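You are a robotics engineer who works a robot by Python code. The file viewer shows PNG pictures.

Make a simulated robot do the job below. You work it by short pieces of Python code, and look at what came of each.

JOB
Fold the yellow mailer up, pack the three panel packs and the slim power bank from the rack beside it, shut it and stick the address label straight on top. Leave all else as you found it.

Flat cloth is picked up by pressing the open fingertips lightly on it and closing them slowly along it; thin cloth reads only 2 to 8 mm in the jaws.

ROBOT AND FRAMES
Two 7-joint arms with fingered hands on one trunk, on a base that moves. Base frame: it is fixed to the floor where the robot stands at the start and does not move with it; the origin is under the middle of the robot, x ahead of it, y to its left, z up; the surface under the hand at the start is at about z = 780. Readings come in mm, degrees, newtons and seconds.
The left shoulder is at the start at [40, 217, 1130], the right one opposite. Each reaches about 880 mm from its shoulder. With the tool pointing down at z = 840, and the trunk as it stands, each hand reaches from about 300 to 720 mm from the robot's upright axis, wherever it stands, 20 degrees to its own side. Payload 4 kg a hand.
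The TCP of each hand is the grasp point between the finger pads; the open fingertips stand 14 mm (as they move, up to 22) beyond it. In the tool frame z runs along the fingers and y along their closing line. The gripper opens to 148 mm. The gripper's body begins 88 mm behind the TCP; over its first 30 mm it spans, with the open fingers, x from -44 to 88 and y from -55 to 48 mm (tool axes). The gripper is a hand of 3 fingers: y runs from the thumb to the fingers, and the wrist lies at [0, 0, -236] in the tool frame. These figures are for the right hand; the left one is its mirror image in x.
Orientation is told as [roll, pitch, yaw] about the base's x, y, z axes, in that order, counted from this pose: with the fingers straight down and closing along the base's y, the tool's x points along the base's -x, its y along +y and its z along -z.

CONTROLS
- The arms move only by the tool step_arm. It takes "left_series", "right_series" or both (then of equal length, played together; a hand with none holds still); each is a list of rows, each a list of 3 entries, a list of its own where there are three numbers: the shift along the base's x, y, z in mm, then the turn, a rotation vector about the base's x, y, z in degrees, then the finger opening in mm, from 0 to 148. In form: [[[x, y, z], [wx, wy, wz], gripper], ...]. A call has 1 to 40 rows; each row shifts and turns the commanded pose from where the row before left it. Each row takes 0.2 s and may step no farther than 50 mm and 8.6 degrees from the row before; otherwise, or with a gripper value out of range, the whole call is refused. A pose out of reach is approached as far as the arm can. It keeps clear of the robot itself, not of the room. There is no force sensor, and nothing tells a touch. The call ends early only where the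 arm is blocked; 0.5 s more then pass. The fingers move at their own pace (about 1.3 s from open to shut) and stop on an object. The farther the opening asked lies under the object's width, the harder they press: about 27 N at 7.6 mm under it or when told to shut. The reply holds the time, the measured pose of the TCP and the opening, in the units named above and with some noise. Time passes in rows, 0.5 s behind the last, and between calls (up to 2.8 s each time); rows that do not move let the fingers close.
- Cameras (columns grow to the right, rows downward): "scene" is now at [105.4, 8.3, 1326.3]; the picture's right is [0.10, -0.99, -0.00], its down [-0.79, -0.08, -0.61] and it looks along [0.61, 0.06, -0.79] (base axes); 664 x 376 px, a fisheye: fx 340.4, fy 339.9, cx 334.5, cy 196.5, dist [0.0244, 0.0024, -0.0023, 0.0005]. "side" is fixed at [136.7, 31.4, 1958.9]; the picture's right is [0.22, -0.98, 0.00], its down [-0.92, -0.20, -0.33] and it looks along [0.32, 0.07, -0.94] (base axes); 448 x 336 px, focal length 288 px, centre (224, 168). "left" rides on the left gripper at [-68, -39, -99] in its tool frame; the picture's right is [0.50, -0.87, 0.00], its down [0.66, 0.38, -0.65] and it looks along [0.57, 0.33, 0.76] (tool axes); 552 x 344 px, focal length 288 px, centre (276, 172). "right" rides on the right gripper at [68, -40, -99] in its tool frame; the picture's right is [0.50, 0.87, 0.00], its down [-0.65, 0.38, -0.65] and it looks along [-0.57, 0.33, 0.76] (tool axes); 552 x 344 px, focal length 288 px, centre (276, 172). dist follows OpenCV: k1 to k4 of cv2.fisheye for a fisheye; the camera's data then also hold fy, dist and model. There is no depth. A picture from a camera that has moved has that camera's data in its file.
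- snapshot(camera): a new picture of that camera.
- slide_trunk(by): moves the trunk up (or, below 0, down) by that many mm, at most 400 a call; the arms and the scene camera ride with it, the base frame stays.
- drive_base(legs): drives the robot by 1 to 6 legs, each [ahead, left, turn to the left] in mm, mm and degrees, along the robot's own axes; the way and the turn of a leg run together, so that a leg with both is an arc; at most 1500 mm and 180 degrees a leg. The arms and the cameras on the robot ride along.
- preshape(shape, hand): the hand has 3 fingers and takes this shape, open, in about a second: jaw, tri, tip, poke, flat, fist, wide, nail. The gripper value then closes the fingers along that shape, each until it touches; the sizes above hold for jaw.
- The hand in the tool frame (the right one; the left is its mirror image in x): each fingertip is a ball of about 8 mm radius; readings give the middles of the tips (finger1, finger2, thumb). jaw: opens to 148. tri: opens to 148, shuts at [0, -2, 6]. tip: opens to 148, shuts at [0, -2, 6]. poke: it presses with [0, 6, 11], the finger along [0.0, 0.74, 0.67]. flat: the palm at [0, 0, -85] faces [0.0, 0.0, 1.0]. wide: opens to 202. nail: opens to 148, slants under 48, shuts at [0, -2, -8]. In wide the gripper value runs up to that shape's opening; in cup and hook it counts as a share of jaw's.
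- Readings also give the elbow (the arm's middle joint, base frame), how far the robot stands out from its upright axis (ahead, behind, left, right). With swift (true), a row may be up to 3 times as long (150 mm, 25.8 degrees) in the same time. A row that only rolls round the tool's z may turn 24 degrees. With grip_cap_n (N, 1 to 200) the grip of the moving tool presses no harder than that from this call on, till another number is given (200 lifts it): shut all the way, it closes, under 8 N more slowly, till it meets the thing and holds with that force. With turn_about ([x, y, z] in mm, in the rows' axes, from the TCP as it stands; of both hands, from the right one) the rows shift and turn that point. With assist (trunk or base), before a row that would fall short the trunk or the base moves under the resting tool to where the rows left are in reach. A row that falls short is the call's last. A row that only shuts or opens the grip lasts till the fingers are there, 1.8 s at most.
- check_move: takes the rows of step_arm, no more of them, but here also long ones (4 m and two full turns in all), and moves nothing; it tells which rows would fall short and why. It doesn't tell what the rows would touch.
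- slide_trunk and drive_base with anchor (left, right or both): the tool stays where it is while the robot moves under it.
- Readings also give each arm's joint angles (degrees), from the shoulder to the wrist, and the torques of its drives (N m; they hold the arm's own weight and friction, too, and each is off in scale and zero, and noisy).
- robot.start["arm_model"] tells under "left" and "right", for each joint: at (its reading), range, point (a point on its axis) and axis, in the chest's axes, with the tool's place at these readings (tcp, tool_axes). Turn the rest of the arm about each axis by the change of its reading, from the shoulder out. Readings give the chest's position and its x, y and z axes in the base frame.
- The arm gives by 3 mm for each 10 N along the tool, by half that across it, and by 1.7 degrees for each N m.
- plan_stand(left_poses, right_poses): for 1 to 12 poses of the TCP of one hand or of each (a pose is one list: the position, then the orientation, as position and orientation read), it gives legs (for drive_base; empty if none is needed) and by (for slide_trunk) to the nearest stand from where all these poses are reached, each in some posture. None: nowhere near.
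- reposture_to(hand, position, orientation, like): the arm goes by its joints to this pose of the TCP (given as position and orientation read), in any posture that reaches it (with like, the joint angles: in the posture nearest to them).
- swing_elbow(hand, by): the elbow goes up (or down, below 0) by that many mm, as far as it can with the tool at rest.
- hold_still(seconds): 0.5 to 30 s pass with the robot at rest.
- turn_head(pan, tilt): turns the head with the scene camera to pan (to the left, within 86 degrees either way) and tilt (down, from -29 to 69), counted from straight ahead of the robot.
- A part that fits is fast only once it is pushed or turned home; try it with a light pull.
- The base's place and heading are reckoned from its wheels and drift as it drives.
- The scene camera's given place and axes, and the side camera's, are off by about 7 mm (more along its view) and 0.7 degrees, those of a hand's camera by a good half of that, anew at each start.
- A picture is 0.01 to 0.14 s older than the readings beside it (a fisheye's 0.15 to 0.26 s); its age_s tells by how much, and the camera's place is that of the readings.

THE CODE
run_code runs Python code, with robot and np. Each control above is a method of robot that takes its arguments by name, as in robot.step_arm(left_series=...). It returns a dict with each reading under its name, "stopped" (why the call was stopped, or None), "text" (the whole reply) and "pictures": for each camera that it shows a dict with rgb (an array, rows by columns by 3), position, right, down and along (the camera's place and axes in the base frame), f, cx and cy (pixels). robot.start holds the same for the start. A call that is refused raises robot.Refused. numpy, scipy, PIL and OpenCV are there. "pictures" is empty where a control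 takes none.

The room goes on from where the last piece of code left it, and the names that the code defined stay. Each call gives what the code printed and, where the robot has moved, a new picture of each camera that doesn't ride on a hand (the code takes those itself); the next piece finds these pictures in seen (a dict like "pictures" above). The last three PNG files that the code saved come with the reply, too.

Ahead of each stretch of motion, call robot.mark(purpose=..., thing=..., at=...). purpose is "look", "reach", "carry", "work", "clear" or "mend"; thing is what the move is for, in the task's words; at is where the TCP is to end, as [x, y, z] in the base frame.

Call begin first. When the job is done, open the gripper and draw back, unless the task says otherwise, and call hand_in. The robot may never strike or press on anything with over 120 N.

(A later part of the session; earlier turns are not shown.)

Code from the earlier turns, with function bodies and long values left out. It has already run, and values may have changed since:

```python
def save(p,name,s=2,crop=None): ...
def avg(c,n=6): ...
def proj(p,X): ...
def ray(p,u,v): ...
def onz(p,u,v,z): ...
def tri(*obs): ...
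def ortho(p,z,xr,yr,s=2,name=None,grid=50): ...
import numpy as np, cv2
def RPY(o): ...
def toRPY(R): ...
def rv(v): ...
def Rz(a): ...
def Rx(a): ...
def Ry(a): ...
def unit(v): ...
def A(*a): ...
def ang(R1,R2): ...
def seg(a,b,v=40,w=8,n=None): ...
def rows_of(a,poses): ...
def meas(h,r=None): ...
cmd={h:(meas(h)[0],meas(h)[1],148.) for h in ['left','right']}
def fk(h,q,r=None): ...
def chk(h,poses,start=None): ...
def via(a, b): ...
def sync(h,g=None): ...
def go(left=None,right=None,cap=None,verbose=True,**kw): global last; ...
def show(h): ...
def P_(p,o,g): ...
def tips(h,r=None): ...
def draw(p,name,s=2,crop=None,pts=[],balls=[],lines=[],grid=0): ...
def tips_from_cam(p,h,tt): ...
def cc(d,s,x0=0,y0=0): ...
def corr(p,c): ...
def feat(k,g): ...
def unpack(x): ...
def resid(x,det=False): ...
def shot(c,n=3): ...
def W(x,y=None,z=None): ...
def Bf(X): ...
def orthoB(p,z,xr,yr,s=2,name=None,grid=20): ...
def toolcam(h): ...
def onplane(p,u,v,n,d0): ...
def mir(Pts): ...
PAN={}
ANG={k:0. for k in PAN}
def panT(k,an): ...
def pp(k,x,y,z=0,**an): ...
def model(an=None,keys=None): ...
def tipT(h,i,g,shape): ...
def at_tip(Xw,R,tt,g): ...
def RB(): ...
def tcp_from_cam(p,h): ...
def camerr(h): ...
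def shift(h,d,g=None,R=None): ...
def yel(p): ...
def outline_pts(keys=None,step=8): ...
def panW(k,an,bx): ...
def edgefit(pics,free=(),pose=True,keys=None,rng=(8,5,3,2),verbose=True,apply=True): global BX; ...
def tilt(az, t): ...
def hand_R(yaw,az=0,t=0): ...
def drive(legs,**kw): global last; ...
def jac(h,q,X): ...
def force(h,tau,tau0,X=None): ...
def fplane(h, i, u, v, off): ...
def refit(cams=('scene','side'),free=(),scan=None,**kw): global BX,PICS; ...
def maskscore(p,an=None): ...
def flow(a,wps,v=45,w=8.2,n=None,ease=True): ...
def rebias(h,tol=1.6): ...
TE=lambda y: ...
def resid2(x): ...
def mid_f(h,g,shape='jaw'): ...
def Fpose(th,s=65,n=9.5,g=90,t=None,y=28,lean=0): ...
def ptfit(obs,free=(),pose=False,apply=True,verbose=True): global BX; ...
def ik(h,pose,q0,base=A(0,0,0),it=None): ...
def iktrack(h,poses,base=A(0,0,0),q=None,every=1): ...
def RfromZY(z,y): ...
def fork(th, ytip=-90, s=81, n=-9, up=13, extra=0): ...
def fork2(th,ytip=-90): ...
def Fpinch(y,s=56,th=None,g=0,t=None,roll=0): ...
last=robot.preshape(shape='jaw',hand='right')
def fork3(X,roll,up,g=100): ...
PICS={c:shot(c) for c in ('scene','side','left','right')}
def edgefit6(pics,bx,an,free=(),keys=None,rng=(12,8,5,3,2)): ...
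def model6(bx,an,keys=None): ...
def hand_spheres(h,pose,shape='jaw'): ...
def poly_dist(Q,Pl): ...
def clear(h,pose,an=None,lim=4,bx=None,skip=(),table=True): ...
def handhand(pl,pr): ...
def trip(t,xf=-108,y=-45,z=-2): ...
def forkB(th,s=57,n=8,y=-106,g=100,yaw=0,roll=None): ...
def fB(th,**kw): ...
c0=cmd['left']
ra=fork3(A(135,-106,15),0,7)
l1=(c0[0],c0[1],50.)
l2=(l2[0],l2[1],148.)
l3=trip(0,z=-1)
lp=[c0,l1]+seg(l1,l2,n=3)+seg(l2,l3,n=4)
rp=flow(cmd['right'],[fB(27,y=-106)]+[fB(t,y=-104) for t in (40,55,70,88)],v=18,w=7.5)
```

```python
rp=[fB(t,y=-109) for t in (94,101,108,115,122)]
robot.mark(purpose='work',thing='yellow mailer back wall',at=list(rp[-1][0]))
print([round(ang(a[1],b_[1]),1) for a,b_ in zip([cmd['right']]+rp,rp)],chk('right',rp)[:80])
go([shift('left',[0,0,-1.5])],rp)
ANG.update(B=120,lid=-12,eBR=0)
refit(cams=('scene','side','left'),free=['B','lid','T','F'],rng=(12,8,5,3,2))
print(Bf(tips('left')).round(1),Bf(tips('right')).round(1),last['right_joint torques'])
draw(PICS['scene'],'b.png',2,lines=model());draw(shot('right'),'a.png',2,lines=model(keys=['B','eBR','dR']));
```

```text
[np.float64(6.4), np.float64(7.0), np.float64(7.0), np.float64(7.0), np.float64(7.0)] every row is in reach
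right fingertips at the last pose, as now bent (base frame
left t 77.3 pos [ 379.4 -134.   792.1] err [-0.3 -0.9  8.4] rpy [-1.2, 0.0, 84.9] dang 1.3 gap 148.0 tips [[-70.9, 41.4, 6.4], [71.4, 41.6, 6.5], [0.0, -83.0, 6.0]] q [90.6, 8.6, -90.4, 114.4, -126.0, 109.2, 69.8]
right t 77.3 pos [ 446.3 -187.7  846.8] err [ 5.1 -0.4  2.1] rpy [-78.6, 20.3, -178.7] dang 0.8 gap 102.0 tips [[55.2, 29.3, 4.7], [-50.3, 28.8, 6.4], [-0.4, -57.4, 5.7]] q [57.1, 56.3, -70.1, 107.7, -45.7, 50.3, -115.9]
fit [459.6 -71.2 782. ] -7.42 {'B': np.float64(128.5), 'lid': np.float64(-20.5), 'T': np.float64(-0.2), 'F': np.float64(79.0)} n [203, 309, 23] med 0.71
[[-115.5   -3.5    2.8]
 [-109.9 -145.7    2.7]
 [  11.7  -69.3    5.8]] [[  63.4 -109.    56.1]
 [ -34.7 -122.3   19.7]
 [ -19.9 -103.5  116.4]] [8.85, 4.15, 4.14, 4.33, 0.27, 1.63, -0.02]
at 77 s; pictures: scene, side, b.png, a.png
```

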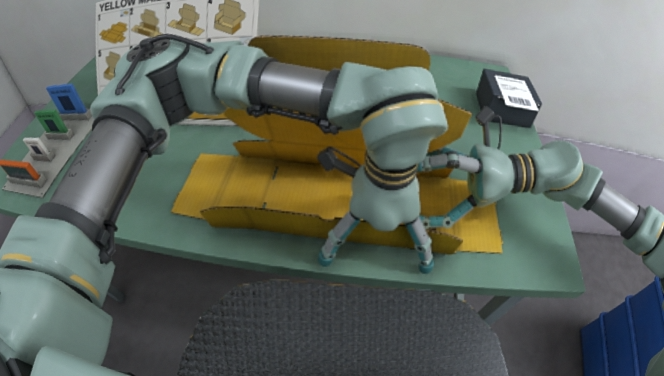

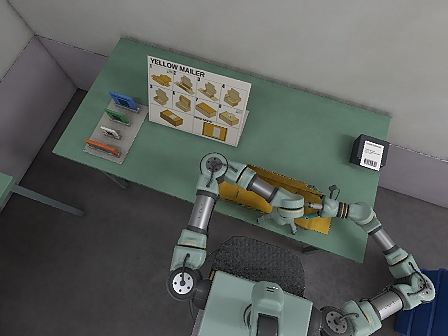

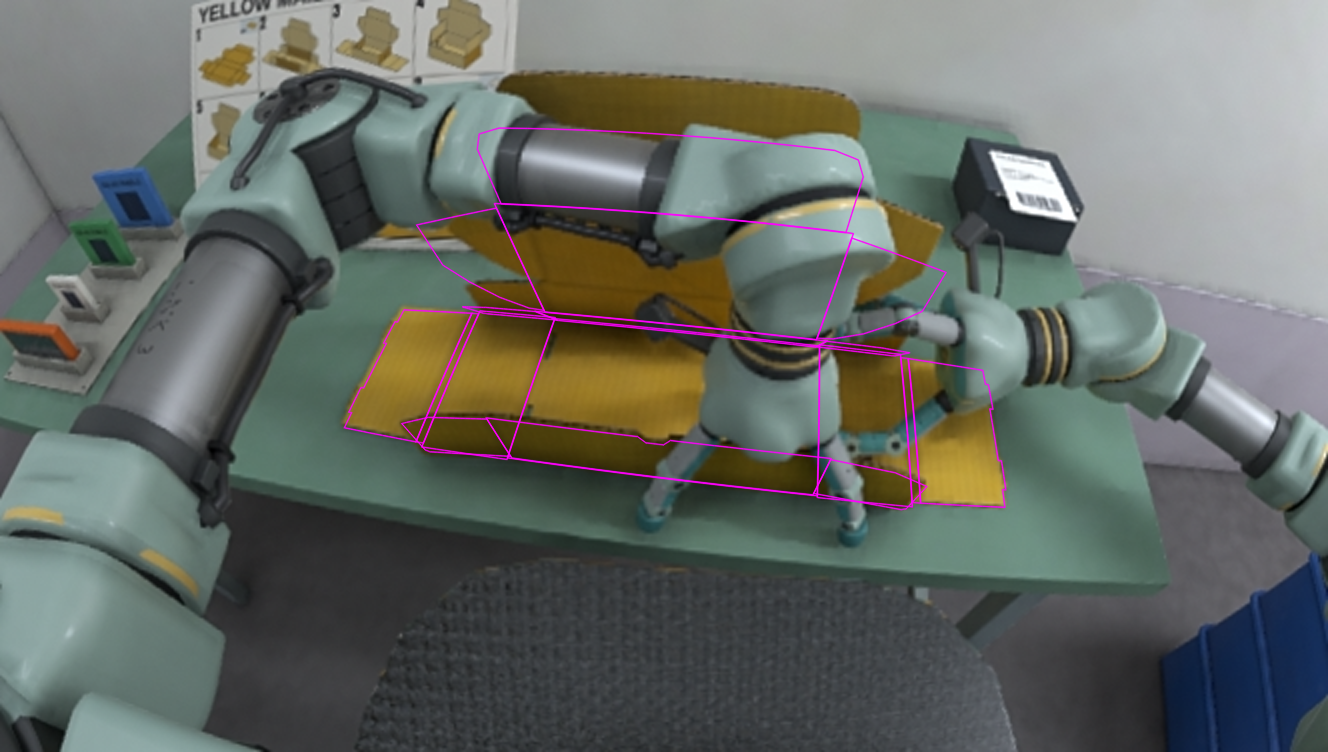

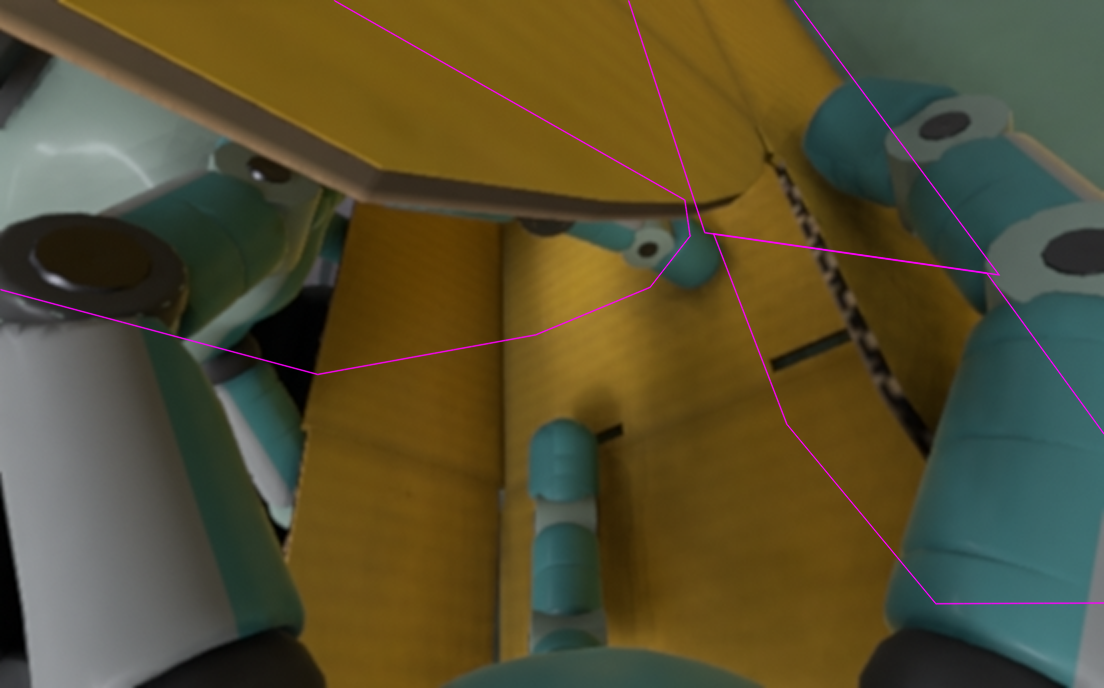

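```python
ANG.update(B=112,lid=-8,T=-3)
edgefit([PICS['scene'],PICS['side']],free=['B','lid','T'],pose=False,rng=(10,6,4,2))
draw(PICS['scene'],'b.png',2,lines=model())
p_,R_,pts=fk('left',last['left_joint angles']); print(Bf(pts[3:]).round(0), pp('T',374,100).round(0),pp('lid',303,100).round(0))
```

```text
fit [459.6 -71.2 782. ] -7.42 {'B': np.float64(112.5), 'lid': np.float64(-13.0), 'T': np.float64(11.7)} n [231, 270] med 0.53
[[-49. 204. 251.]
 [-39. 111. 250.]
 [-80. -74. 248.]
 [-79. -74. 193.]] [ -3. 100. 283.] [ 23. 100. 217.]
at 77 s; pictures: b.png
```

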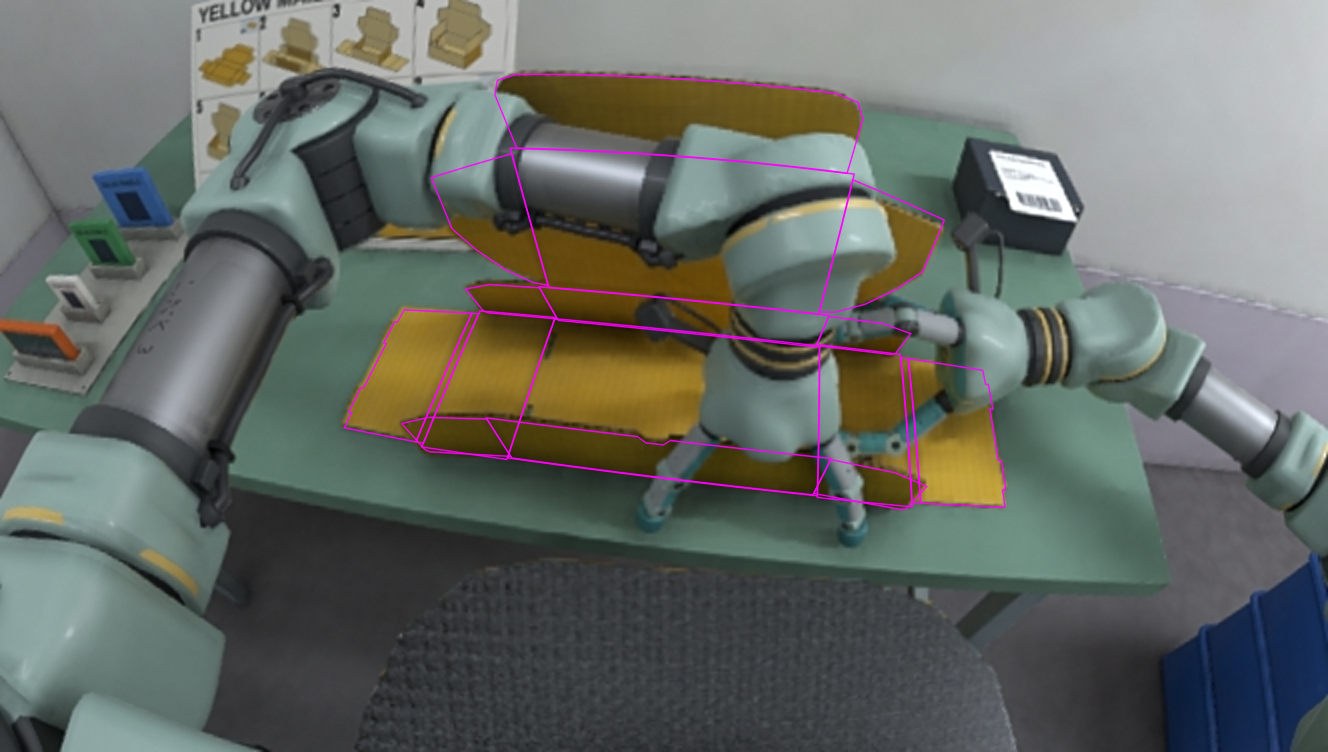

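```python
robot.mark(purpose='work',thing='yellow mailer back wall',at=list(fB(134,y=-109,s=61)[0]))
last=robot.swing_elbow(hand='left',by=110); print(last['stopped'],last['left_elbow']); show('left')
p_,R_,pts=fk('left',last['left_joint angles']); print(Bf(pts[3:]).round(0))
rp=[fB(t,y=-109,s=s_) for t,s_ in ((126,59),(130,61),(135,62))]
print([clear('right',p,dict(B=125,lid=-12,eBR=0),lim=2) for p in rp[-1:]])
go([shift('left',[0,0,-1])],rp)
ANG.update(B=123,lid=-12,T=0)
refit(cams=('scene','side'),free=['B','lid','T'],rng=(10,6,4,2))
print(Bf(tips('right')).round(1),last['right_joint torques'])
draw(PICS['scene'],'b.png',2,lines=model());draw(shot('right'),'a.png',2,lines=model(keys=['B','eBR','dR']));
```

```text
None [422.9, 123.5, 1142.9]
left t 78.7 pos [ 379.6 -134.4  791.9] err [-0.1 -1.3  8.2] rpy [-1.3, 0.3, 85.1] dang 1.6 gap 147.3 tips [[-72.3, 41.1, 4.2], [71.4, 41.6, 6.5], [0.2, -82.2, 5.6]] q [109.2, 5.1, -110.9, 114.4, -102.7, 77.2, 81.6]
[[-66. 182. 360.]
 [-51.  95. 328.]
 [-82. -73. 249.]
 [-80. -74. 194.]]
[{'f1t-B': -10, 'f1t-eBR': -9, 'f1m-eBR': -7, 'f1p-eBR': -5}]
left t 80.1 pos [ 379.5 -134.2  791.9] err [-0.2 -1.1  9.2] rpy [-1.5, 0.1, 84.8] dang 1.6 gap 146.4 tips [[-72.3, 41.1, 4.2], [70.7, 40.3, 4.7], [0.2, -82.2, 5.6]] q [109.3, 5.0, -111.0, 114.5, -102.8, 77.2, 81.6]
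right t 80.1 pos [ 432.6 -187.   842.9] err [ 6.4 -1.   1.2] rpy [-78.7, 20.5, -179.0] dang 1.0 gap 103.0 tips [[54.9, 31.6, 6.2], [-50.3, 28.8, 6.4], [-0.4, -57.4, 5.7]] q [55.6, 57.6, -70.3, 110.3, -45.5, 48.2, -116.1]
fit [458.9 -70.4 782. ] -7.8 {'B': np.float64(123.9), 'lid': np.float64(-16.0), 'T': np.float64(-0.1)} n [219, 246] med 0.66
[[  51.7 -109.6   50. ]
 [ -46.7 -124.1   15.7]
 [ -32.3 -105.5  112.4]] [7.06, 4.32, 2.89, 6.57, 0.43, 2.41, 0.15]
at 80 s; pictures: scene, side, b.png, a.png
```

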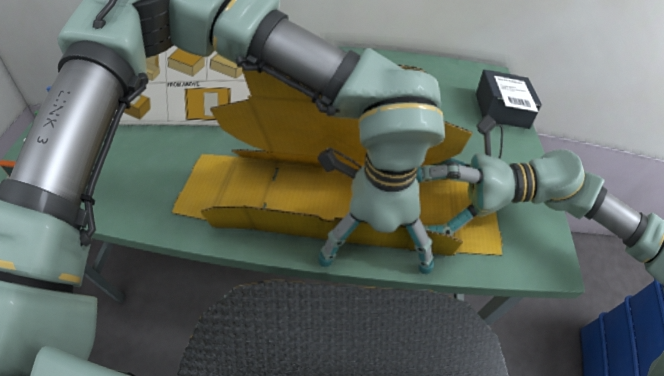

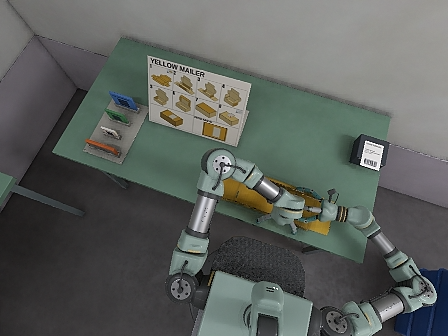

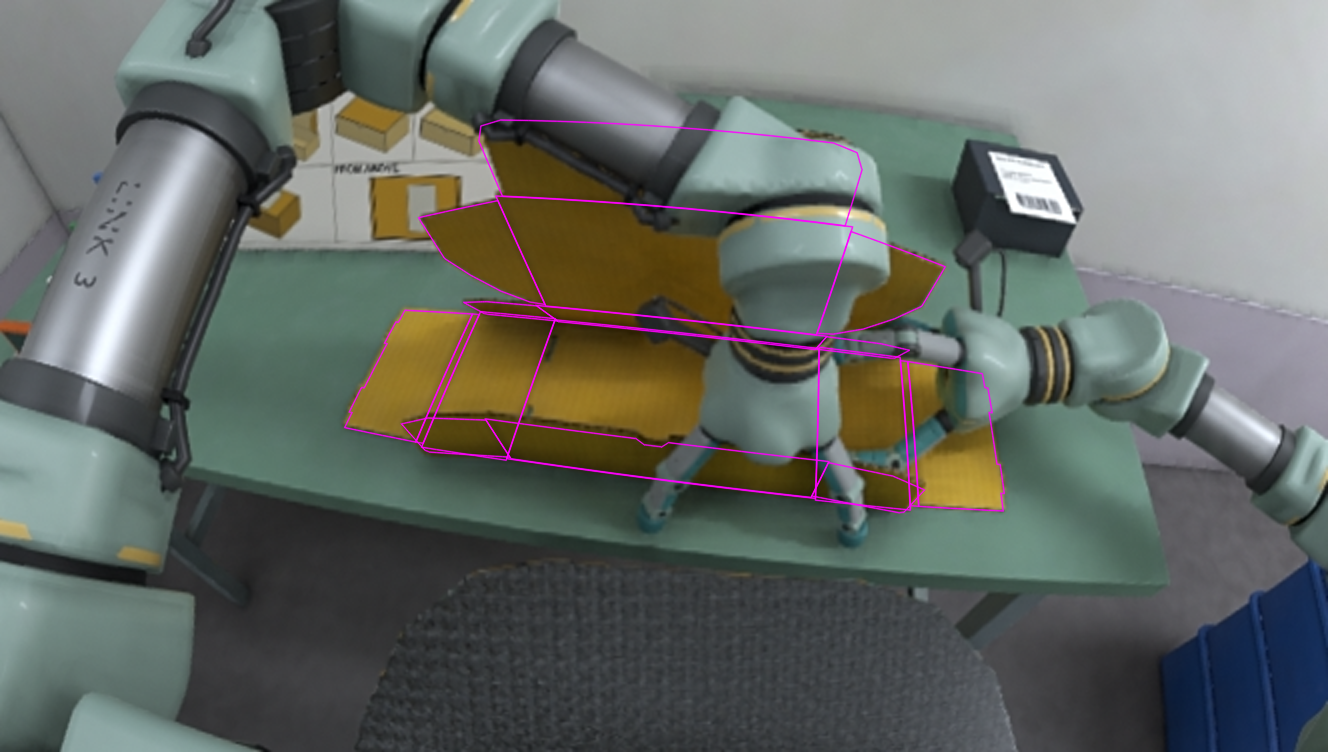

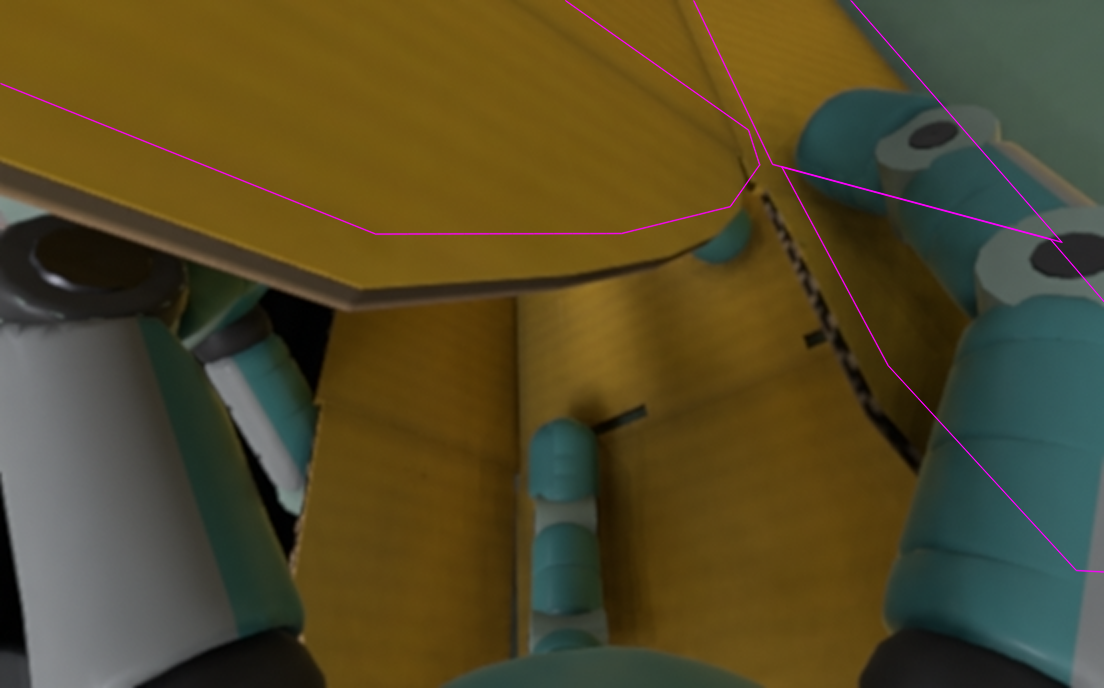

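```python
w1=[fB(t,y=-109) for t in (115,90,65)]
a=forkB(42,y=-120,roll=22,yaw=0); a=(a[0]+A(0,0,2),a[1],a[2]); b_=forkB(42,y=-205,roll=22,yaw=0); b_=(b_[0]+A(0,0,10),b_[1],110.)
rp=flow(cmd['right'],w1+[a,b_])
robot.mark(purpose='clear',thing='yellow mailer back wall',at=list(b_[0]))
go(None,rp)
ANG.update(B=58,lid=-5,T=0,eBR=5)
refit(cams=('scene','side'),free=['B','lid','T','eBL'],rng=(16,10,6,4,2))
draw(PICS['scene'],'b.png',2,lines=model());draw(shot('right'),'a.png',2,lines=model(keys=['B','eBR','dR','lid']));
```

```text
right t 83.7 pos [ 534.7 -288.6  876.1] err [ 1.6 -2.6 -1.7] rpy [-80.0, -37.4, 165.9] dang 0.3 gap 107.2 tips [[53.4, 31.0, 5.4], [-54.0, 31.0, 5.4], [-0.3, -61.9, 5.7]] q [68.6, 55.9, -78.0, 82.3, -35.4, 70.3, -75.5]
fit [458.3 -70.8 782. ] -8.03 {'B': np.float64(56.9), 'lid': np.float64(-13.1), 'T': np.float64(3.1), 'eBL': np.float64(2.4)} n [264, 242] med 0.49
at 84 s; pictures: scene, side, b.png, a.png
```

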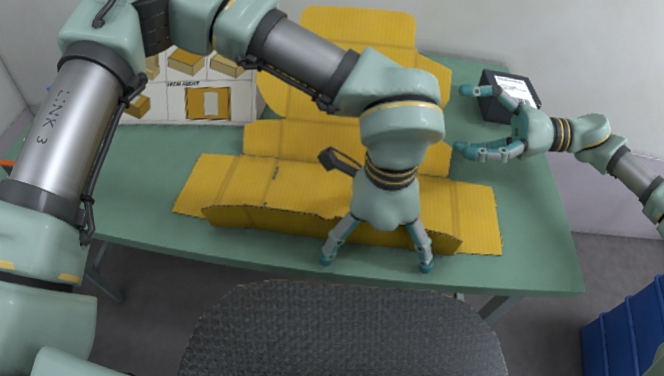

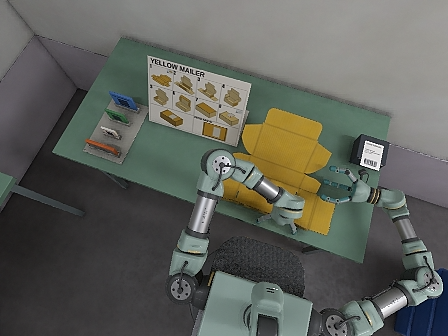

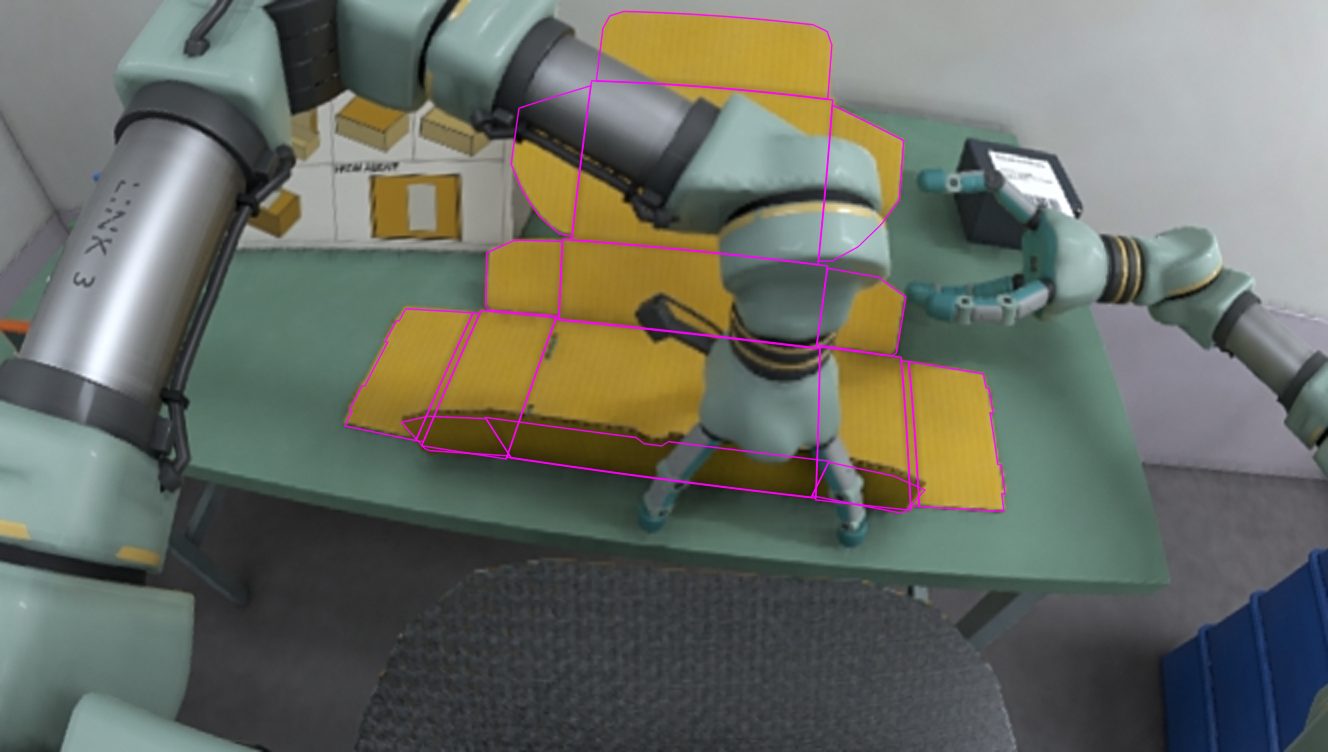

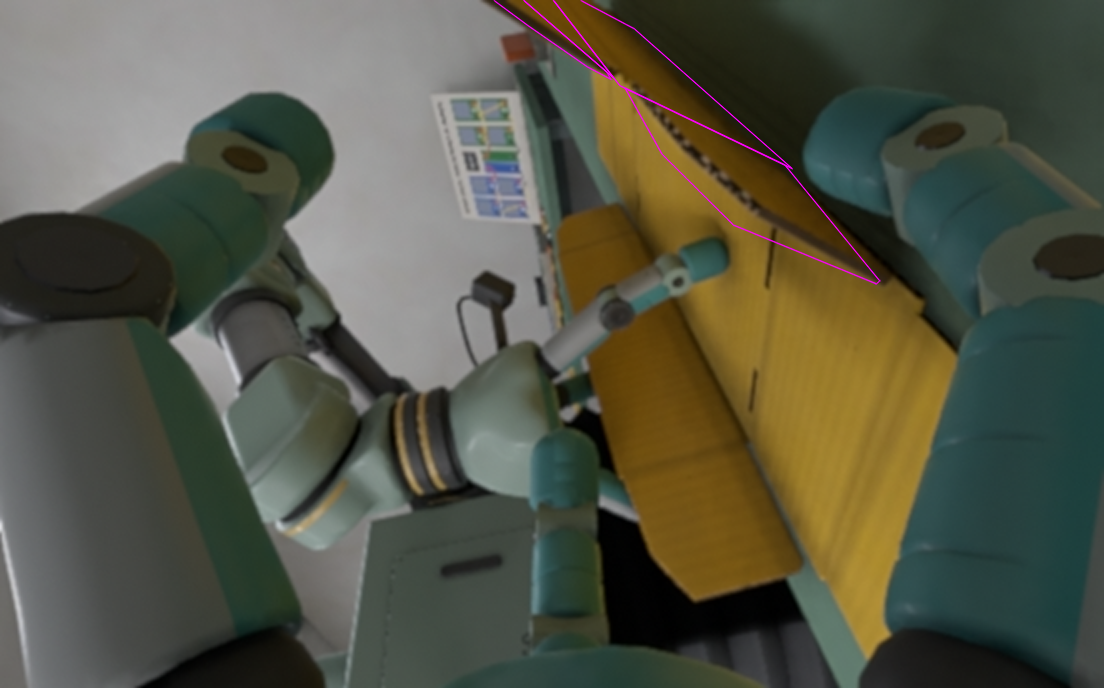

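```python
def com(an=None):
    an={**ANG,**(an or {})}; M=0; S=np.zeros(3)
    for k in PAN:
        Q=np.array(PAN[k][3],float); x,y=Q.T; x2,y2=np.roll(x,-1),np.roll(y,-1); cr=x*y2-x2*y; Ar=cr.sum()/2
        c=A(((x+x2)*cr).sum()/(6*Ar),((y+y2)*cr).sum()/(6*Ar),0); R,t=panT(k,an); M+=abs(Ar); S+=abs(Ar)*(R@c+t)
    return (S/M).round(1),M/1e6
ANG.update(F=75,eBR=2,eFR=-3,eFL=-5,T=0,lid=-12)
print(com(),com(dict(eFR=75,eBR=75)),com(dict(eFR=75,eBR=75,oR=45)))
def earpt(k,a,s=48,lev=50,n=9):
    sx=-1 if k[1]=='F' else 1; sy=1 if k[2]=='L' else -1
    return pp(k,sx*(77+s),sy*(118+lev),-1-n,**{k:a})
for k in ('eFR','eBR'):
    print(k,[earpt(k,a).round(0).tolist() for a in (-10,45,90,145)])
Lh=(W(-22,45,14),hand_R(90),110.); print('left hold',clear('left',Lh))
for yaw,i in ((60,1),(180,2),(-60,0)):
  for k,angs in (('eFR',(-5,30,60,90,120,145)),('eBR',(0,30,60,90,120,145))):
    for a in angs[::2]+angs[-1:]:
        g_=115; p=at_tip(W(earpt(k,a)),hand_R(yaw),tipT('right',i,g_,'jaw'),g_)
        if yaw==60: print(yaw,k,a,clear('right',p,{k:a},lim=2),handhand(Lh,p))
```

```text
(array([60.1, -0. , 50.7]), np.float64(0.20104019999999997)) (array([60.3,  1.2, 51.3]), np.float64(0.20104019999999997)) (array([60.3,  3.9, 57.6]), np.float64(0.20104019999999997))
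eFR [[-107.0, -166.0, 41.0], [-62.0, -160.0, 53.0], [-41.0, -127.0, 59.0], [-54.0, -82.0, 55.0]]
eBR [[118.0, -166.0, 30.0], [79.0, -160.0, 55.0], [61.0, -127.0, 67.0], [73.0, -82.0, 59.0]]
left hold {'f1t-base': -1, 'f2t-base': -1, 'tht-base': -1, 'f1t-table': 1, 'f2t-table': 1, 'tht-table': 1}
60 eFR -5 {'f2t-eFR': -6, 'f2m-eFR': -8} ('f2m', 'f2m', 141)
60 eFR 60 {'f2t-eFR': -5, 'f2m-eFR': -6} ('f2p', 'f2m', 118)
60 eFR 120 {'f2t-eFR': -1, 'f2m-eFR': 0} ('f2p', 'f2m', 69)
60 eFR 145 {'f2t-eFR': 0, 'f2m-eFR': 2} ('f2p', 'f2m', 50)
60 eBR 0 {'f2t-eBR': -10, 'f2m-eBR': -8} ('wrist', 'wrist', 194)
60 eBR 60 {'f2t-eBR': -7, 'f2m-eBR': -8} ('f2p', 'f2m', 165)
60 eBR 120 {'f2t-eBR': -1} ('wrist', 'wrist', 120)
60 eBR 145 {'f2t-eBR': 0} ('wrist', 'wrist', 105)
at 84 s; pictures: none, as the robot has not moved
```

```python
def earpose(h,k,a,g=115,**kw):
    R=hand_R(60 if h=='right' else 120)
    return at_tip(W(earpt(k,a,**kw)),R,tipT(h,1,g,'jaw'),g)
c0=cmd['left']
l1=(c0[0]+RB()@A(-8,8,60),c0[1],140.); l2=(W(-60,-20,102),hand_R(90),110.); l3=(W(-22,42,92),hand_R(90),110.); l4=(W(-22,45,30),hand_R(90),110.); l5=(W(-22,45,6),hand_R(90),110.)
lp=flow(c0,[l1,l2,l3,l4],v=35)+seg(l4,l5,n=2)
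r2=earpose('right','eBR',-28,s=46,lev=56); r1=(r2[0]+RB()@A(-8,-45,12),r2[1],115.)
rm=seg(cmd['right'],r1,n=2)[0]; rm=(rm[0]+RB()@A(-10,-20,15),rm[1],115.)
rp=flow(cmd['right'],[rm,r1,r2])
print(len(lp),len(rp),chk('right',rp)[:80],chk('left',lp)[:80])
print([clear('right',p,lim=3) for p in rp]); print([clear('left',p,lim=1) for p in lp])
def arm_clear_box(h,poses,lo,hi):
    out=[]
    for p in poses:
        nm,X,r=hand_spheres(h,p); d=np.linalg.norm(np.maximum(np.maximum(lo-X,X-hi),0),axis=1)-r; out.append((nm[d.argmin()],int(d.min())))
    return min(out,key=lambda t:t[1])
PRN=(A(655,-560,780),A(835,-400,900))
print(arm_clear_box('right',rp,*PRN))
```

```text
10 15 every row is in reach
right fingertips at the last pose, as now bent (base frame every row is in reach
left fingertips at the last pose, as now bent (base frame)
[{}, {}, {}, {}, {}, {}, {}, {}, {}, {}, {}, {}, {}, {}, {}]
[{'f2m-eFR': -1}, {}, {}, {}, {}, {}, {}, {}, {}, {'f1t-base': -9, 'f2t-base': -9, 'tht-base': -9, 'f1t-table': -7, 'f2t-table': -7, 'tht-table': -7}]
('cam', 43)
at 84 s; pictures: scene, side
```

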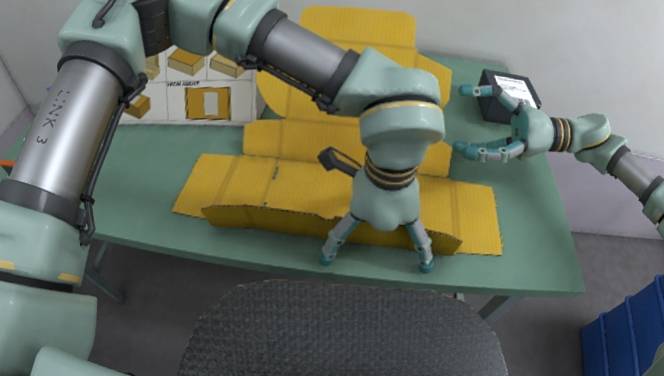

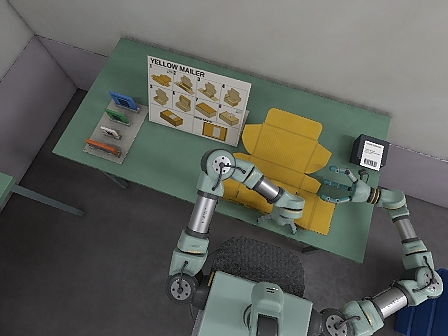

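```python
robot.mark(purpose='reach',thing='yellow mailer right back ear',at=list(r2[0]))
go(lp,rp)
refit(cams=('scene','side'),free=['B','lid','F'],rng=(10,6,4,2))
print(Bf(tips('left')).round(1),Bf(tips('right')).round(1))
rp=flow(cmd['right'],[earpose('right','eBR',a,s=46,lev=l_) for a,l_ in ((0,56),(30,54),(60,52),(90,52),(118,52),(143,52))],v=24)
robot.mark(purpose='work',thing='yellow mailer right back ear',at=list(rp[-1][0]))
go(None,rp)
ANG['eBR']=138
refit(cams=('scene','side'),free=['B','lid'],rng=(10,6,4,2))
print(Bf(tips('right')).round(1),last['right_joint torques'])
draw(PICS['scene'],'b.png',3,crop=(250,30,620,290),lines=model());draw(shot('right'),'a.png',2,lines=model(keys=['B','eBR']));
```

```text
left t 87.2 pos [443.7 -23.9 795. ] err [ 0.9 -0.7  7. ] rpy [-1.2, 0.1, 83.0] dang 1.6 gap 111.9 tips [[-54.4, 32.6, 6.3], [55.6, 30.4, 5.3], [0.2, -64.1, 6.3]] q [110.5, 23.3, -116.3, 116.3, -103.4, 77.8, 62.5]
right t 87.2 pos [ 558.6 -319.1  805.6] err [ 2.7 -3.1 -1.6] rpy [-0.2, 0.2, 51.2] dang 0.8 gap 104.8 tips [[56.2, 33.1, 6.1], [-44.2, 23.0, 7.1], [-0.5, -65.3, 6.2]] q [110.6, 30.0, -124.0, 85.8, -93.1, 82.2, 57.7]
fit [493.9 -62.  782. ] -4.4 {'B': np.float64(66.3), 'lid': np.float64(-38.7), 'F': np.float64(56.1)} n [311, 163] med 0.43
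[[-82.9  90.    5.9]
 [-85.7 -20.    7.2]
 [ 11.2  31.    8. ]] [[  25.2 -279.1   17.6]
 [  90.3 -201.9   16.3]
 [ 138.4 -287.9   17.6]]
right t 90.4 pos [ 545.7 -214.9  844.6] err [ 3.3 -0.7 -0.4] rpy [-0.2, 0.3, 55.4] dang 0.4 gap 115.0 tips [[56.2, 33.1, 6.1], [-57.7, 32.8, 6.6], [-0.5, -65.3, 6.2]] q [113.3, 19.9, -119.0, 87.5, -91.3, 85.6, 63.8]
fit [494.3 -65.5 782. ] -4.32 {'B': np.float64(39.5), 'lid': np.float64(-8.7)} n [294, 249] med 0.41
[[   5.6 -177.    56.7]
 [  63.3  -78.8   55.6]
 [ 119.2 -177.6   56.6]] [17.85, 1.04, 5.35, -2.62, -0.19, 0.07, -0.15]
at 90 s; pictures: scene, side, b.png, a.png
```

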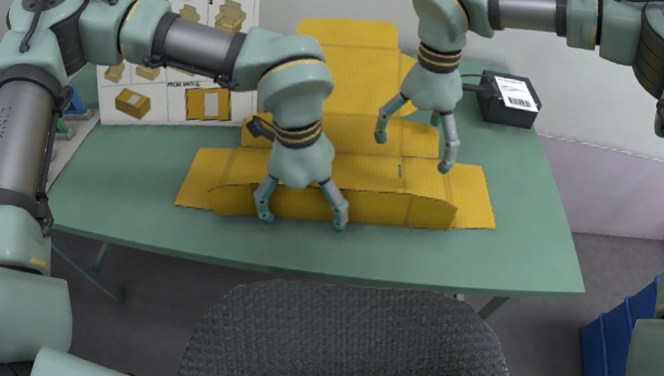

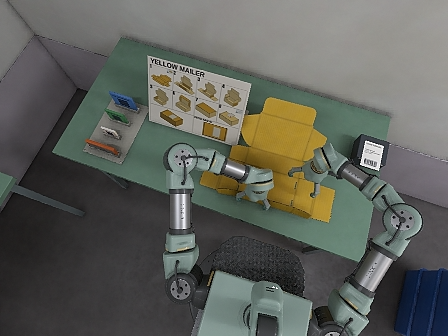

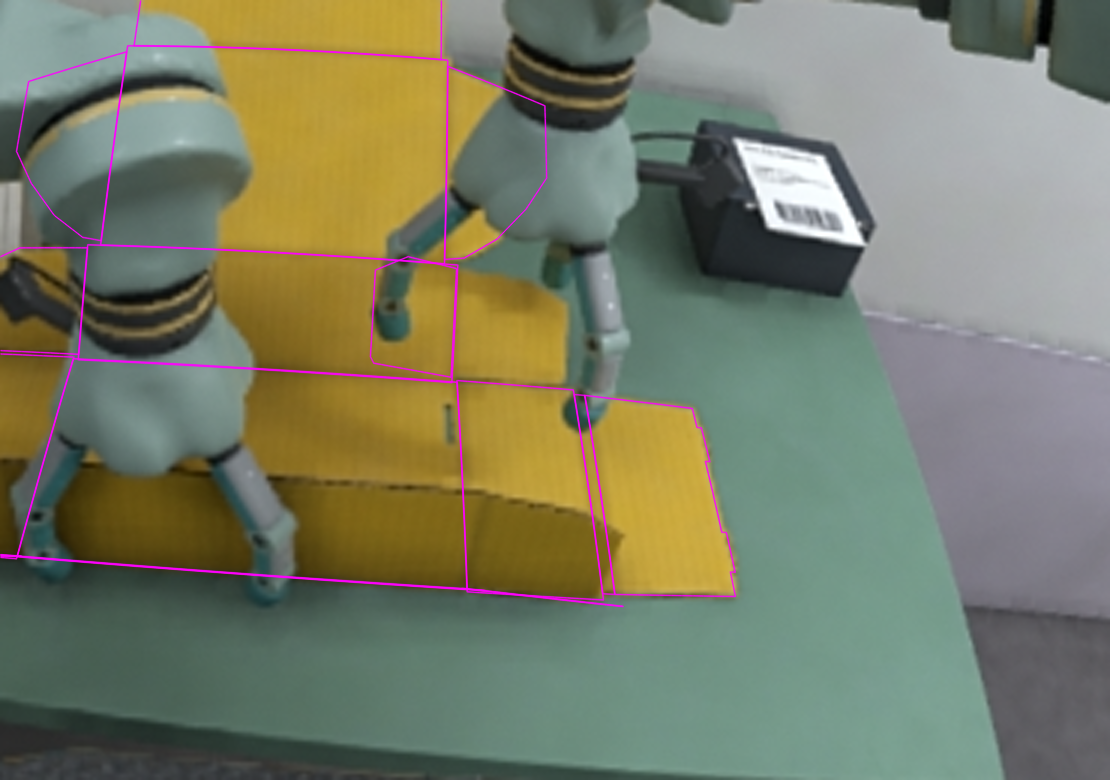

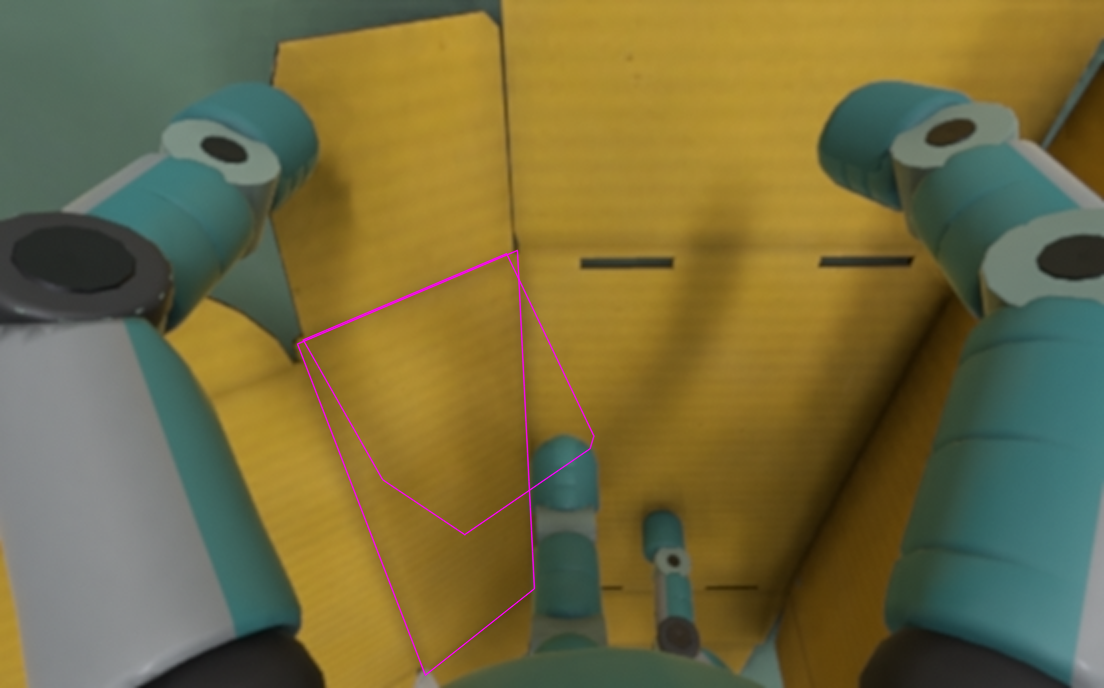

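```python
ANG.update(eBR=0,F=95,B=40,lid=-8,T=0)
refit(cams=('scene','side','right','left'),free=['B','lid','T','F','eBR','eBL','eFL','eFR'],rng=(10,6,4,2))
print(Bf(tips('left')).round(1),Bf(tips('right')).round(1),com())
draw(PICS['scene'],'b.png',2.2,lines=model());draw(PICS['left'],'a.png',2,lines=model(keys=['F','eFR','base']));draw(PICS['side'],'c.png',6,crop=(170,80,400,250),lines=model());
```

```text
fit [493.8 -65.8 782. ] -4.3 {'B': np.float64(38.2), 'lid': np.float64(-6.6), 'T': np.float64(-1.6), 'F': np.float64(93.0), 'eBR': np.float64(1.3), 'eBL': np.float64(1.9), 'eFL': np.float64(-6.9), 'eFR': np.float64(-5.0)} n [256, 273, 86, 8] med 0.53
[[-82.4  94.4   6.6]
 [-87.5 -13.8   6.4]
 [ 10.2  34.5   8.2]] [[   6.  -176.6   56.7]
 [  63.7  -78.5   55.6]
 [ 119.6 -177.3   56.6]] (array([73.1, -0. , 38.9]), np.float64(0.20104019999999997))
at 90 s; pictures: b.png, a.png, c.png
```

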